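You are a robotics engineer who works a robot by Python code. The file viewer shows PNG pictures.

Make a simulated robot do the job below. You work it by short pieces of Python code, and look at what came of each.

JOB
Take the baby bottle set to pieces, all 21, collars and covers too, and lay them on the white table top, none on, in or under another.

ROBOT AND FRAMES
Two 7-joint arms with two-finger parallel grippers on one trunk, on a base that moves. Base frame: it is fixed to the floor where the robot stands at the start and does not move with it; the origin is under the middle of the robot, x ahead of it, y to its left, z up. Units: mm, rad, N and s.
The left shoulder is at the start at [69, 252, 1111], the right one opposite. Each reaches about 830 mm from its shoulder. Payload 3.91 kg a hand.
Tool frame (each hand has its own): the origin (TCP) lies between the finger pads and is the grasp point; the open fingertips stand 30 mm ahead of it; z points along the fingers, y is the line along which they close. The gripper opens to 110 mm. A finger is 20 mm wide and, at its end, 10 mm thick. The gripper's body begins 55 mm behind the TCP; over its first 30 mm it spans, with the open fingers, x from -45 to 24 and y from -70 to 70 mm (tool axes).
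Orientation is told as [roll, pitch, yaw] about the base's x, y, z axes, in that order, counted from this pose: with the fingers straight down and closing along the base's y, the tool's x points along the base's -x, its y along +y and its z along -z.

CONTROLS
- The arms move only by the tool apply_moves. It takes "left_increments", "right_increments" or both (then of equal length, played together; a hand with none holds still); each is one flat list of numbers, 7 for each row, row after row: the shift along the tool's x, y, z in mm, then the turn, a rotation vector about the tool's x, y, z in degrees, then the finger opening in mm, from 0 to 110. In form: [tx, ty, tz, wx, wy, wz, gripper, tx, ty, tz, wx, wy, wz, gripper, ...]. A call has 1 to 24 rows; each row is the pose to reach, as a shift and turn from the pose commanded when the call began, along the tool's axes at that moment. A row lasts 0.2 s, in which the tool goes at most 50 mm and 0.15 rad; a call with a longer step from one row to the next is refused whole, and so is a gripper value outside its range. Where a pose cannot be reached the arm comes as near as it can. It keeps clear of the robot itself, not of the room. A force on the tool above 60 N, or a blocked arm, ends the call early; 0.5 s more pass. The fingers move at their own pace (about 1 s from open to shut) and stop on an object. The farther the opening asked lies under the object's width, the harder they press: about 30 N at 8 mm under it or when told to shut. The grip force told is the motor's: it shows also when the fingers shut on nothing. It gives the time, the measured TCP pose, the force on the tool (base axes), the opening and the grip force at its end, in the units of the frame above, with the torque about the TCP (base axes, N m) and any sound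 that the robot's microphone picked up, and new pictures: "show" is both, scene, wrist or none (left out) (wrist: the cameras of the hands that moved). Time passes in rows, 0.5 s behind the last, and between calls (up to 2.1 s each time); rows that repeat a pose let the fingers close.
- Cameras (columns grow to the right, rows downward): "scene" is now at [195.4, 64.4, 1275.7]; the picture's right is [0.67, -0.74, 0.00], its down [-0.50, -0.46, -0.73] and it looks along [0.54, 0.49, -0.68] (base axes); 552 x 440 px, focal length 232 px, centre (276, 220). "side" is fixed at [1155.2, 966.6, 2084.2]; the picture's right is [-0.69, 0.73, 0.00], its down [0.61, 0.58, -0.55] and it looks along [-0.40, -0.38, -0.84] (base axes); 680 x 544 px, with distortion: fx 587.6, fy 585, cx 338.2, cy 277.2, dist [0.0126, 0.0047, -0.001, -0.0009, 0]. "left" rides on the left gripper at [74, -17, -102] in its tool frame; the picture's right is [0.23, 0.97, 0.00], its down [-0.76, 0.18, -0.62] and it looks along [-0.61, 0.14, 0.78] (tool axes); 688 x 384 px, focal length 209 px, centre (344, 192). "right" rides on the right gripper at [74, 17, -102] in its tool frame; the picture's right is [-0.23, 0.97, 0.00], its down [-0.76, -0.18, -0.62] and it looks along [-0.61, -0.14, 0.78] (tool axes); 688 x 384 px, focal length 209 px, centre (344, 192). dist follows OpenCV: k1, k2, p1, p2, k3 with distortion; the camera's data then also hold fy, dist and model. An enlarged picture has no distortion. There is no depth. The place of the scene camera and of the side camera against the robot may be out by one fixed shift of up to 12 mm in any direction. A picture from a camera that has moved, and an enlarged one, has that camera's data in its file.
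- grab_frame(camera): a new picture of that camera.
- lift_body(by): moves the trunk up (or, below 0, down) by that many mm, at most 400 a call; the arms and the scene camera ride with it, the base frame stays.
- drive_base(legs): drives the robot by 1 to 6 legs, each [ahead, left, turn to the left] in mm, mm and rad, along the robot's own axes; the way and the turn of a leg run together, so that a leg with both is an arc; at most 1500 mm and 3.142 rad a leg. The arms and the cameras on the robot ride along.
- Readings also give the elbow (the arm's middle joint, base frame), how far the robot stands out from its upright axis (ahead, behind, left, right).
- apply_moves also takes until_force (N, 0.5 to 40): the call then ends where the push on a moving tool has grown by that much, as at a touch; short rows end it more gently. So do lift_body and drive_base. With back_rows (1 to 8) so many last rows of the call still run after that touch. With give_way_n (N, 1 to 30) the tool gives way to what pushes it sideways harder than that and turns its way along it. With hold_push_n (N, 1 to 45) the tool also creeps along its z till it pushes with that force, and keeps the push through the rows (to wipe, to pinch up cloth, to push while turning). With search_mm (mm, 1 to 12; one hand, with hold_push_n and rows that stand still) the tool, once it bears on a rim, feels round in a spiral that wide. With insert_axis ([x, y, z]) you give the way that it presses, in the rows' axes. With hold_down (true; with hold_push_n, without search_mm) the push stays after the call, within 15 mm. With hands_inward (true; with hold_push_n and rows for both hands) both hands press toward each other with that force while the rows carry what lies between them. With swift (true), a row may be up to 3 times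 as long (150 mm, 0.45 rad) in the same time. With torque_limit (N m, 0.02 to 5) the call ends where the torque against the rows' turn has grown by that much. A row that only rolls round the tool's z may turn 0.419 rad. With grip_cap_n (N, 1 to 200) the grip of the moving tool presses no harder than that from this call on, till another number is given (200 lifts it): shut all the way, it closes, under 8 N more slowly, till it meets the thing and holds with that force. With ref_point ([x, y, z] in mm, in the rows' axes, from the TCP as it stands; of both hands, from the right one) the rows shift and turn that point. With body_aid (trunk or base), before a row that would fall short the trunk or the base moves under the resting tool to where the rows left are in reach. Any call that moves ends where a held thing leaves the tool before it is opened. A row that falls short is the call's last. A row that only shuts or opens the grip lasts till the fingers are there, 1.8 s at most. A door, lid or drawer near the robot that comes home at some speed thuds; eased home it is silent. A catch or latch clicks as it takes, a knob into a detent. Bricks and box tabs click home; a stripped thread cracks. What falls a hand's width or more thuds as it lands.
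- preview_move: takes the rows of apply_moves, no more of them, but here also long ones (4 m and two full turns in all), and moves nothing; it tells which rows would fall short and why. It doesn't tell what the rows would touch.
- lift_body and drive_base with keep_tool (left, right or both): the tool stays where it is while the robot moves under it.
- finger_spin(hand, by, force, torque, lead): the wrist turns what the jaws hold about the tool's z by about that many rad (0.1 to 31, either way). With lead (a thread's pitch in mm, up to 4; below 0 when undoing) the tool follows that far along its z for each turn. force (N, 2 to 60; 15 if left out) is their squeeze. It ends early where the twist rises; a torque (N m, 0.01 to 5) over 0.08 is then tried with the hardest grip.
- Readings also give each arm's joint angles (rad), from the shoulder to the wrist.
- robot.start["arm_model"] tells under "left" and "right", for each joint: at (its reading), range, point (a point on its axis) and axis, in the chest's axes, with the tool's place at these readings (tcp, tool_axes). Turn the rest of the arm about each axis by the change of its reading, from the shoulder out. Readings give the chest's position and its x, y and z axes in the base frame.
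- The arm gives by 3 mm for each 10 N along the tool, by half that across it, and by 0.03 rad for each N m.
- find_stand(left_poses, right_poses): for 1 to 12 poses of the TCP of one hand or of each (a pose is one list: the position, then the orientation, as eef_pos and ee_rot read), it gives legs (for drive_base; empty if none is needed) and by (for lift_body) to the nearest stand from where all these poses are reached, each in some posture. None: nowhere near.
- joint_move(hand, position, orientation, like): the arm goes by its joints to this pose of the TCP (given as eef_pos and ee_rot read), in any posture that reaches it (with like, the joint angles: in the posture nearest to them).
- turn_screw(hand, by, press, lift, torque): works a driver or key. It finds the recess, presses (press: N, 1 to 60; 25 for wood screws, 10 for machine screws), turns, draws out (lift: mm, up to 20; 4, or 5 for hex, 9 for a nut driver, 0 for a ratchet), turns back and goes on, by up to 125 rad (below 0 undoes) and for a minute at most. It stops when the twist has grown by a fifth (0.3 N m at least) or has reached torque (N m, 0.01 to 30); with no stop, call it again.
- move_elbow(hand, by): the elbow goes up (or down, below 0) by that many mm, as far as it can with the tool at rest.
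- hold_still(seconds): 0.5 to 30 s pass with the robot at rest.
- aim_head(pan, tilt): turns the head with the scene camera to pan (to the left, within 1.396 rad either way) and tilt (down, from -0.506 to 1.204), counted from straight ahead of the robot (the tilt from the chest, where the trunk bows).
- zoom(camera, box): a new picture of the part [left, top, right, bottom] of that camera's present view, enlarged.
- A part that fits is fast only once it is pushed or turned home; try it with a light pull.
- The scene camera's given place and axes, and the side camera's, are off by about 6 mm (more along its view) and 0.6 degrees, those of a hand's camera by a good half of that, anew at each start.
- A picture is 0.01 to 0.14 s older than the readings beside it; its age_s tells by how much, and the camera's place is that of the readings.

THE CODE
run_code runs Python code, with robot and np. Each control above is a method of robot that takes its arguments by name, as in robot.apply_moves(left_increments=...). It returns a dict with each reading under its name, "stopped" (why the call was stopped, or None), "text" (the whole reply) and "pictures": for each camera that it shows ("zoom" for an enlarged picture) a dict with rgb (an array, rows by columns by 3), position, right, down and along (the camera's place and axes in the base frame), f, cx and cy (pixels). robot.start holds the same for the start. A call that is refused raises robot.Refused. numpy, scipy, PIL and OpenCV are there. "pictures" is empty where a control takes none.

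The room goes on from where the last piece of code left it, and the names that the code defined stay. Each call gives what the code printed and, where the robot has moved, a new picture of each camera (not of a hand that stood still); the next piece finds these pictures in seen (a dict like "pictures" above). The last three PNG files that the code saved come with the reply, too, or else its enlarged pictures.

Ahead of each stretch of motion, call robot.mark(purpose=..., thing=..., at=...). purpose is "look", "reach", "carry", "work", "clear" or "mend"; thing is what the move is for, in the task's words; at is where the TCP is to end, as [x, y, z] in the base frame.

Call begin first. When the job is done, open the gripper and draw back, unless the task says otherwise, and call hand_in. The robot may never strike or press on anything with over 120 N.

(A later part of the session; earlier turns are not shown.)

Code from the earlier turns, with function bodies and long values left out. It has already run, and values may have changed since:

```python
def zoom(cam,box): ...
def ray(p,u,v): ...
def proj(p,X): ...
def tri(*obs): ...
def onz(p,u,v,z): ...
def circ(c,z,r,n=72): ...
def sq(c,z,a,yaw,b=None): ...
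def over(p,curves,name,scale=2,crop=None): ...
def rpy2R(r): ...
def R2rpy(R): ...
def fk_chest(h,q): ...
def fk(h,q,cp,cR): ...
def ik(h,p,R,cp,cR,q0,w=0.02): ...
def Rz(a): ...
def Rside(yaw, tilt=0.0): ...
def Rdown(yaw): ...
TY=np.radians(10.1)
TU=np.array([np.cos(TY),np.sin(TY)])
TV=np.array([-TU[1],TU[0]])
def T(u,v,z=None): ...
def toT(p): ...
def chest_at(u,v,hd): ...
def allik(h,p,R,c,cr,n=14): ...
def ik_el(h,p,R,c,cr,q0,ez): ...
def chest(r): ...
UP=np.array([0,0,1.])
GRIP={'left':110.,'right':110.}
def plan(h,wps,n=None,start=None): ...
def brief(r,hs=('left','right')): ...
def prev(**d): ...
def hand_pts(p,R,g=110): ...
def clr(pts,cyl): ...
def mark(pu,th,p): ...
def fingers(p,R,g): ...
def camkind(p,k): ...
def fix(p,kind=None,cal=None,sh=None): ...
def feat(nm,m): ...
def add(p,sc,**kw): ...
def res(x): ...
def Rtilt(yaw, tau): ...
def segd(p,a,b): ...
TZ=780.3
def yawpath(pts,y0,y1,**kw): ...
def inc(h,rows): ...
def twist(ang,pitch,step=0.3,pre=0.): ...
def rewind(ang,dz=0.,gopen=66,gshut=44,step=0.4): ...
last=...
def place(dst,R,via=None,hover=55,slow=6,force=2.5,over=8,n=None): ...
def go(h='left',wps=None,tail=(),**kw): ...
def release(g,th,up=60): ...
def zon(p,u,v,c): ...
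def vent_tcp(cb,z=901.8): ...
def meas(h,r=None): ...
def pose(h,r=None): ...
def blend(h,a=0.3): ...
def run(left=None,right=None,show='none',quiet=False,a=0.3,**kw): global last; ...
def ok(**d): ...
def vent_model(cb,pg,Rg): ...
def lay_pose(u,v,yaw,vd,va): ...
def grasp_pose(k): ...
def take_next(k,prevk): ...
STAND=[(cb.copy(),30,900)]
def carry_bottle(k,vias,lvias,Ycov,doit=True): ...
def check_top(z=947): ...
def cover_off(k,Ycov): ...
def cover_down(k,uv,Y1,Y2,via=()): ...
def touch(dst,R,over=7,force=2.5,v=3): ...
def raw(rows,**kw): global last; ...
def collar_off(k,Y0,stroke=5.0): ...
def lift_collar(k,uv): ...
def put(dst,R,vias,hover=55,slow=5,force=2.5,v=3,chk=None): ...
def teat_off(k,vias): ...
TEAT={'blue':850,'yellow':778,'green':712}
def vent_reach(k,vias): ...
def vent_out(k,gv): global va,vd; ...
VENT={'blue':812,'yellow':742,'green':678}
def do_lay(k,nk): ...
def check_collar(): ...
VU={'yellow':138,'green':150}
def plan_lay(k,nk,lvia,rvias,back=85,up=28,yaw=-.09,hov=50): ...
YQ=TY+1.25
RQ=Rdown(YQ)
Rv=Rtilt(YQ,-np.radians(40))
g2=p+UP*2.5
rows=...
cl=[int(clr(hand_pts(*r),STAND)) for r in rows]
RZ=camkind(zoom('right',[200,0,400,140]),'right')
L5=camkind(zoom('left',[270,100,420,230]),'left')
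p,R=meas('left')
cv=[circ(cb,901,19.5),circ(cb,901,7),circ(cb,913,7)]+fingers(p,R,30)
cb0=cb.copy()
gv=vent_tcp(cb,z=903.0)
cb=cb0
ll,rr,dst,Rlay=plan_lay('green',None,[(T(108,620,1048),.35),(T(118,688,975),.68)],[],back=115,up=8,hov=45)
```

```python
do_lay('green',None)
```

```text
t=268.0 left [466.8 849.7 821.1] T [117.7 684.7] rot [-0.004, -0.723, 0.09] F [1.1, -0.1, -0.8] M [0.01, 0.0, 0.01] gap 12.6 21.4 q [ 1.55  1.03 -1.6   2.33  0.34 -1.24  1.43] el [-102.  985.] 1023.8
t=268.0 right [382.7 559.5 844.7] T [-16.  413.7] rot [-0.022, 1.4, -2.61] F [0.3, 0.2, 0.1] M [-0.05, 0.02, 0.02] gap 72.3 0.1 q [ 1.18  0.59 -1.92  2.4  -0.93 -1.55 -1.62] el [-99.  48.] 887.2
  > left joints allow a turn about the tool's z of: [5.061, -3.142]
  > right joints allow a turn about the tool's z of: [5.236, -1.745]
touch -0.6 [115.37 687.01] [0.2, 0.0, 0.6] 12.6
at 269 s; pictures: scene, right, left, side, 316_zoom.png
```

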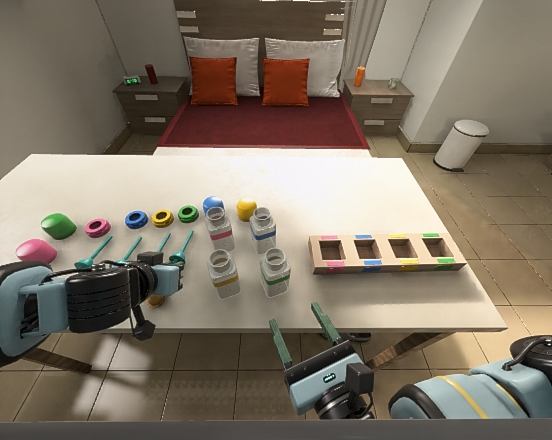

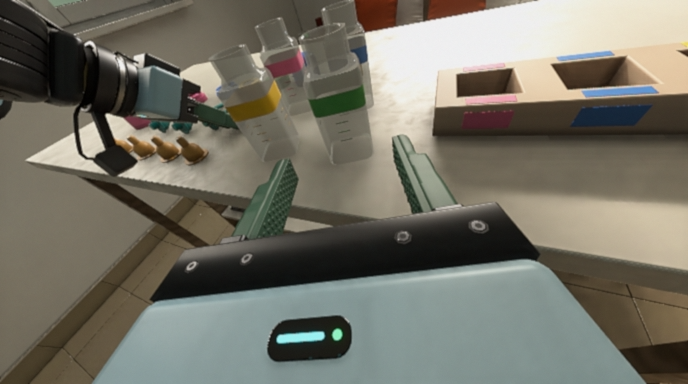

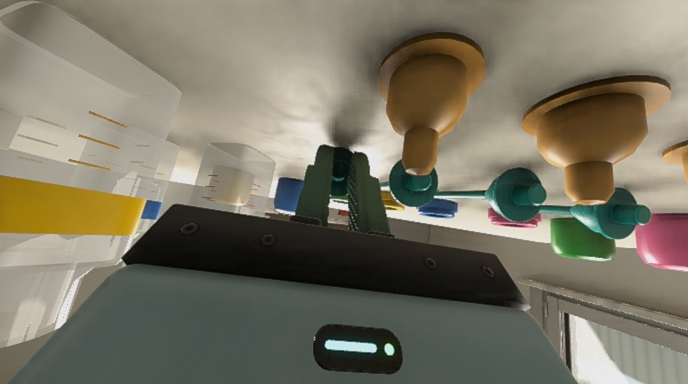

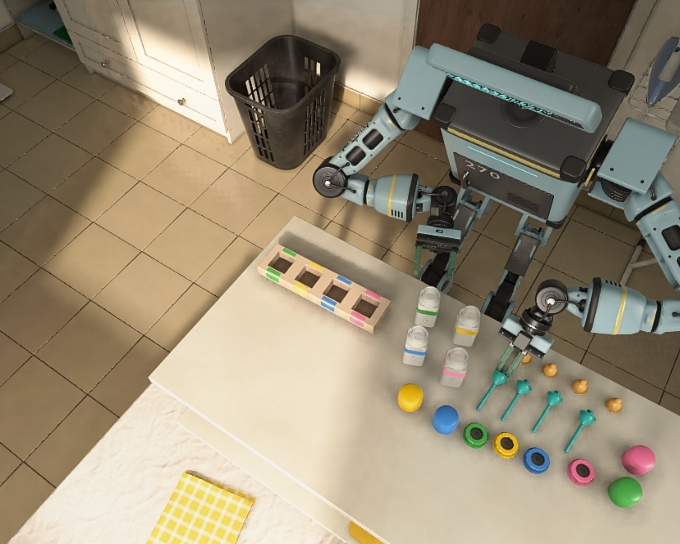

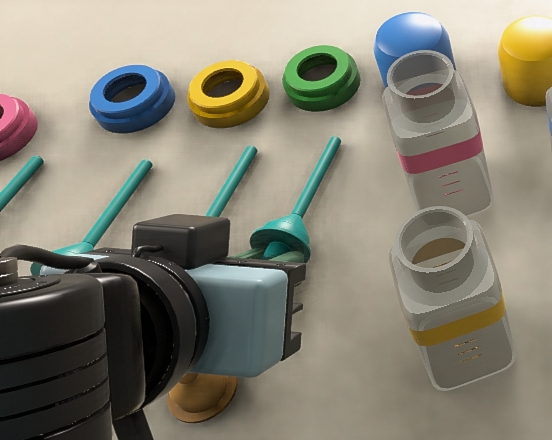

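```python
p,R=pose('left');end=T(60,720,1010)
ll=[(p,R,20),(p,R,28),(p,R,28)];GRIP['left']=28
ll+=plan('left',[dict(p=p+UP*30-R[:,2]*8,g=28,v=14,r=10),dict(p=p+UP*65-R[:,2]*8,R=Rtilt(TY-.05,.6),g=34,v=30,r=20),dict(p=end,R=Rtilt(TY,.1),g=90,v=36)])
print([int(clr(hand_pts(*r),STAND)) for r in ll]);ok(left=ll)
mark('clear','green vent',end)
run(left=ll);brief(last,('right',))
zoom('side',[385,280,665,520]);zoom('side',[250,238,400,340]);zoom('scene',[300,215,475,290])
```

```text
[28, 28, 28, 28, 30, 41, 43, 67, 70, 86, 108]
t=272.7 left [ 403.2  873.7 1009.3] T [ 59.3 719.5] rot [-0.005, -0.098, 0.173] F [-0.5, -0.2, 0.1] M [0.0, 0.02, 0.01] gap 90.3 0.0 q [ 2.03  1.06 -1.25  2.27  1.65 -1.76  1.21] el [-86. 993.] 1124.6
  > left joints allow a turn about the tool's z of: [4.189, -1.745]
t=272.7 right [382.6 559.5 844.5] T [-16.1 413.7] rot [-0.022, 1.401, -2.607] F [-0.6, 0.2, -0.9] M [-0.01, 0.02, -0.01] gap 72.3 0.2 q [ 1.18  0.59 -1.92  2.39 -0.93 -1.55 -1.62] el [-99.  49.] 886.5
  > left joints allow a turn about the tool's z of: [4.189, -1.745]
at 273 s; pictures: scene, left, side, 320_zoom.png, 321_zoom.png, 322_zoom.png
```

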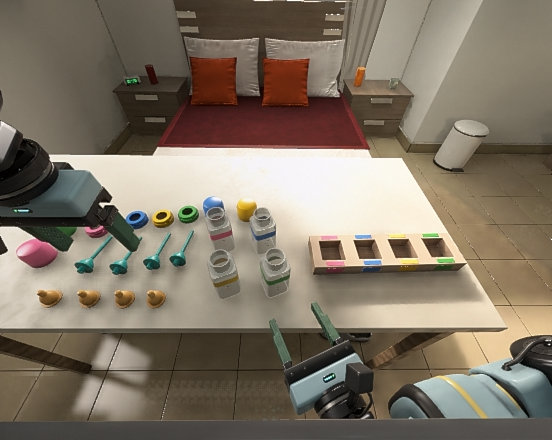

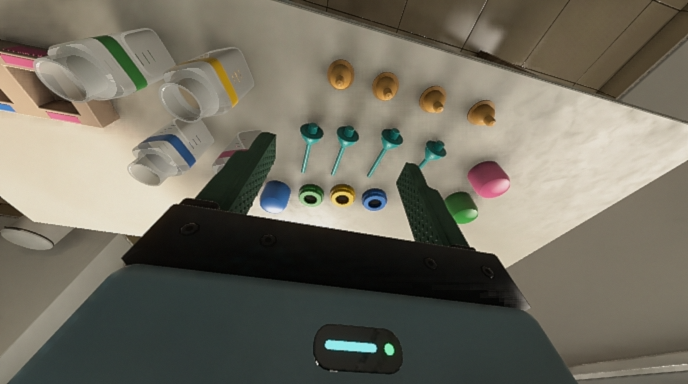

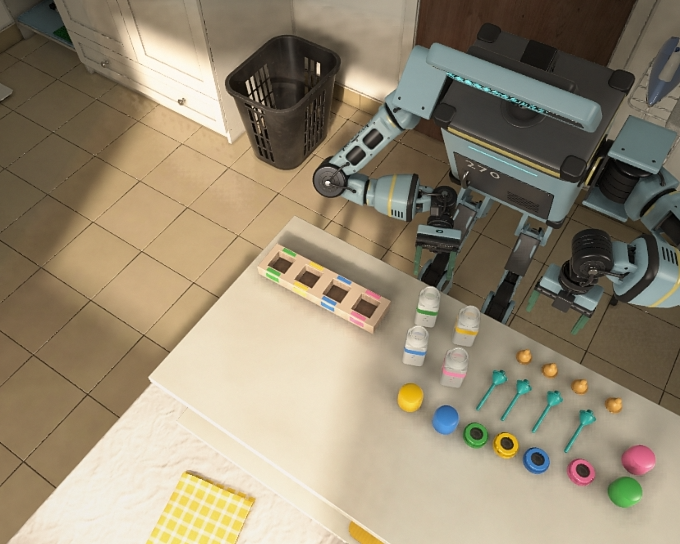

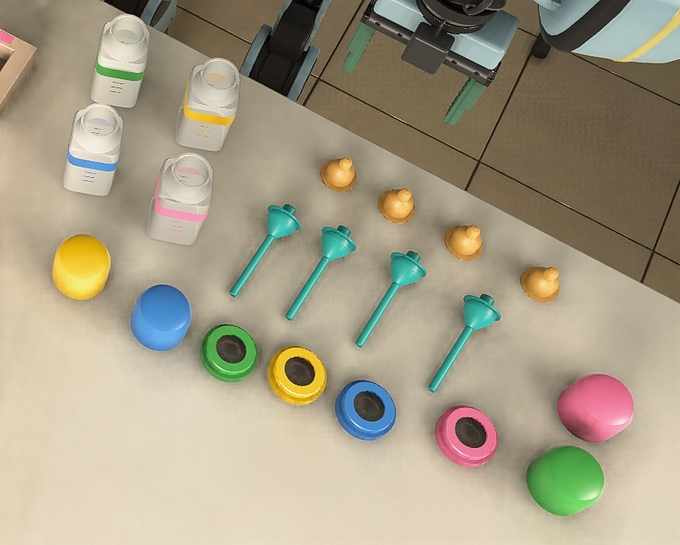

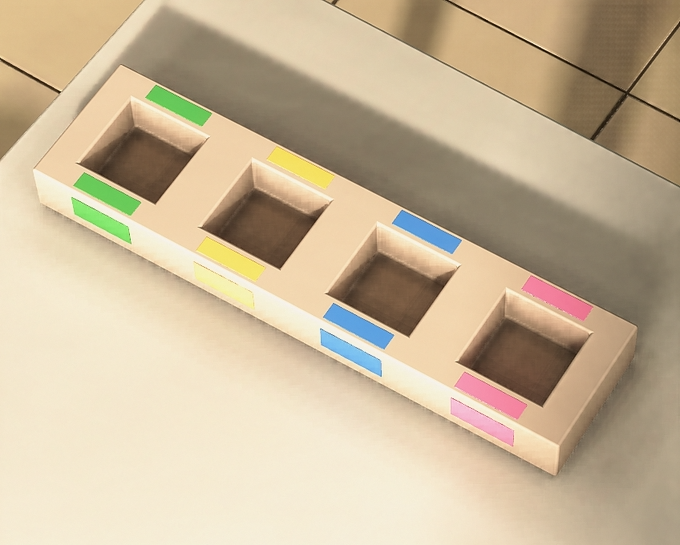

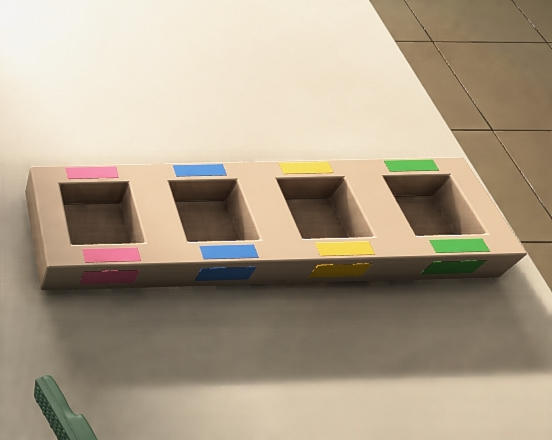

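```python
zoom('scene',[195,190,305,305]);zoom('right',[200,0,400,175]);zoom('left',[240,45,530,240])
```

```text
at 273 s; pictures: 324_zoom.png, 325_zoom.png, 326_zoom.png
```

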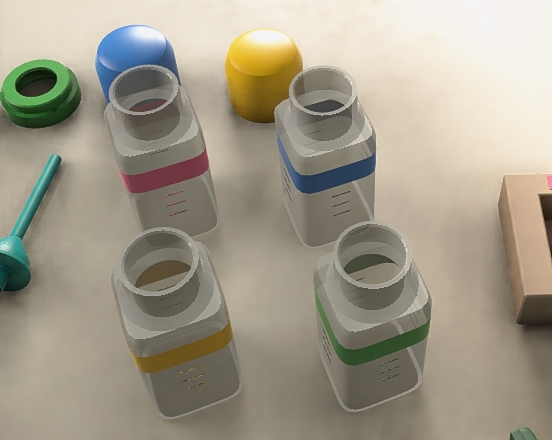

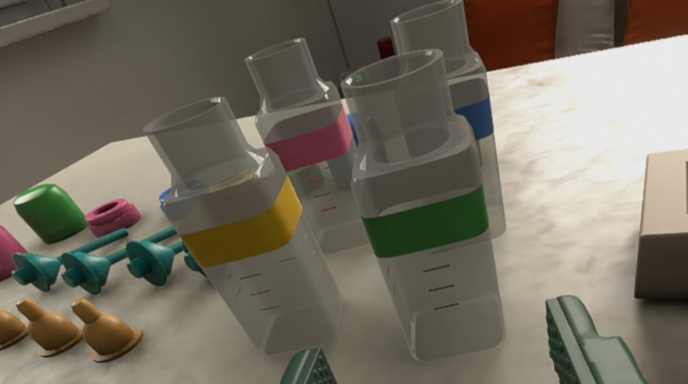

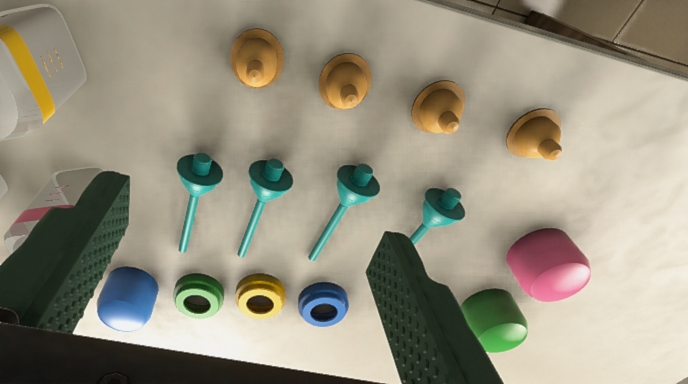

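Request:
hand_in()

```text
Handed in.
```

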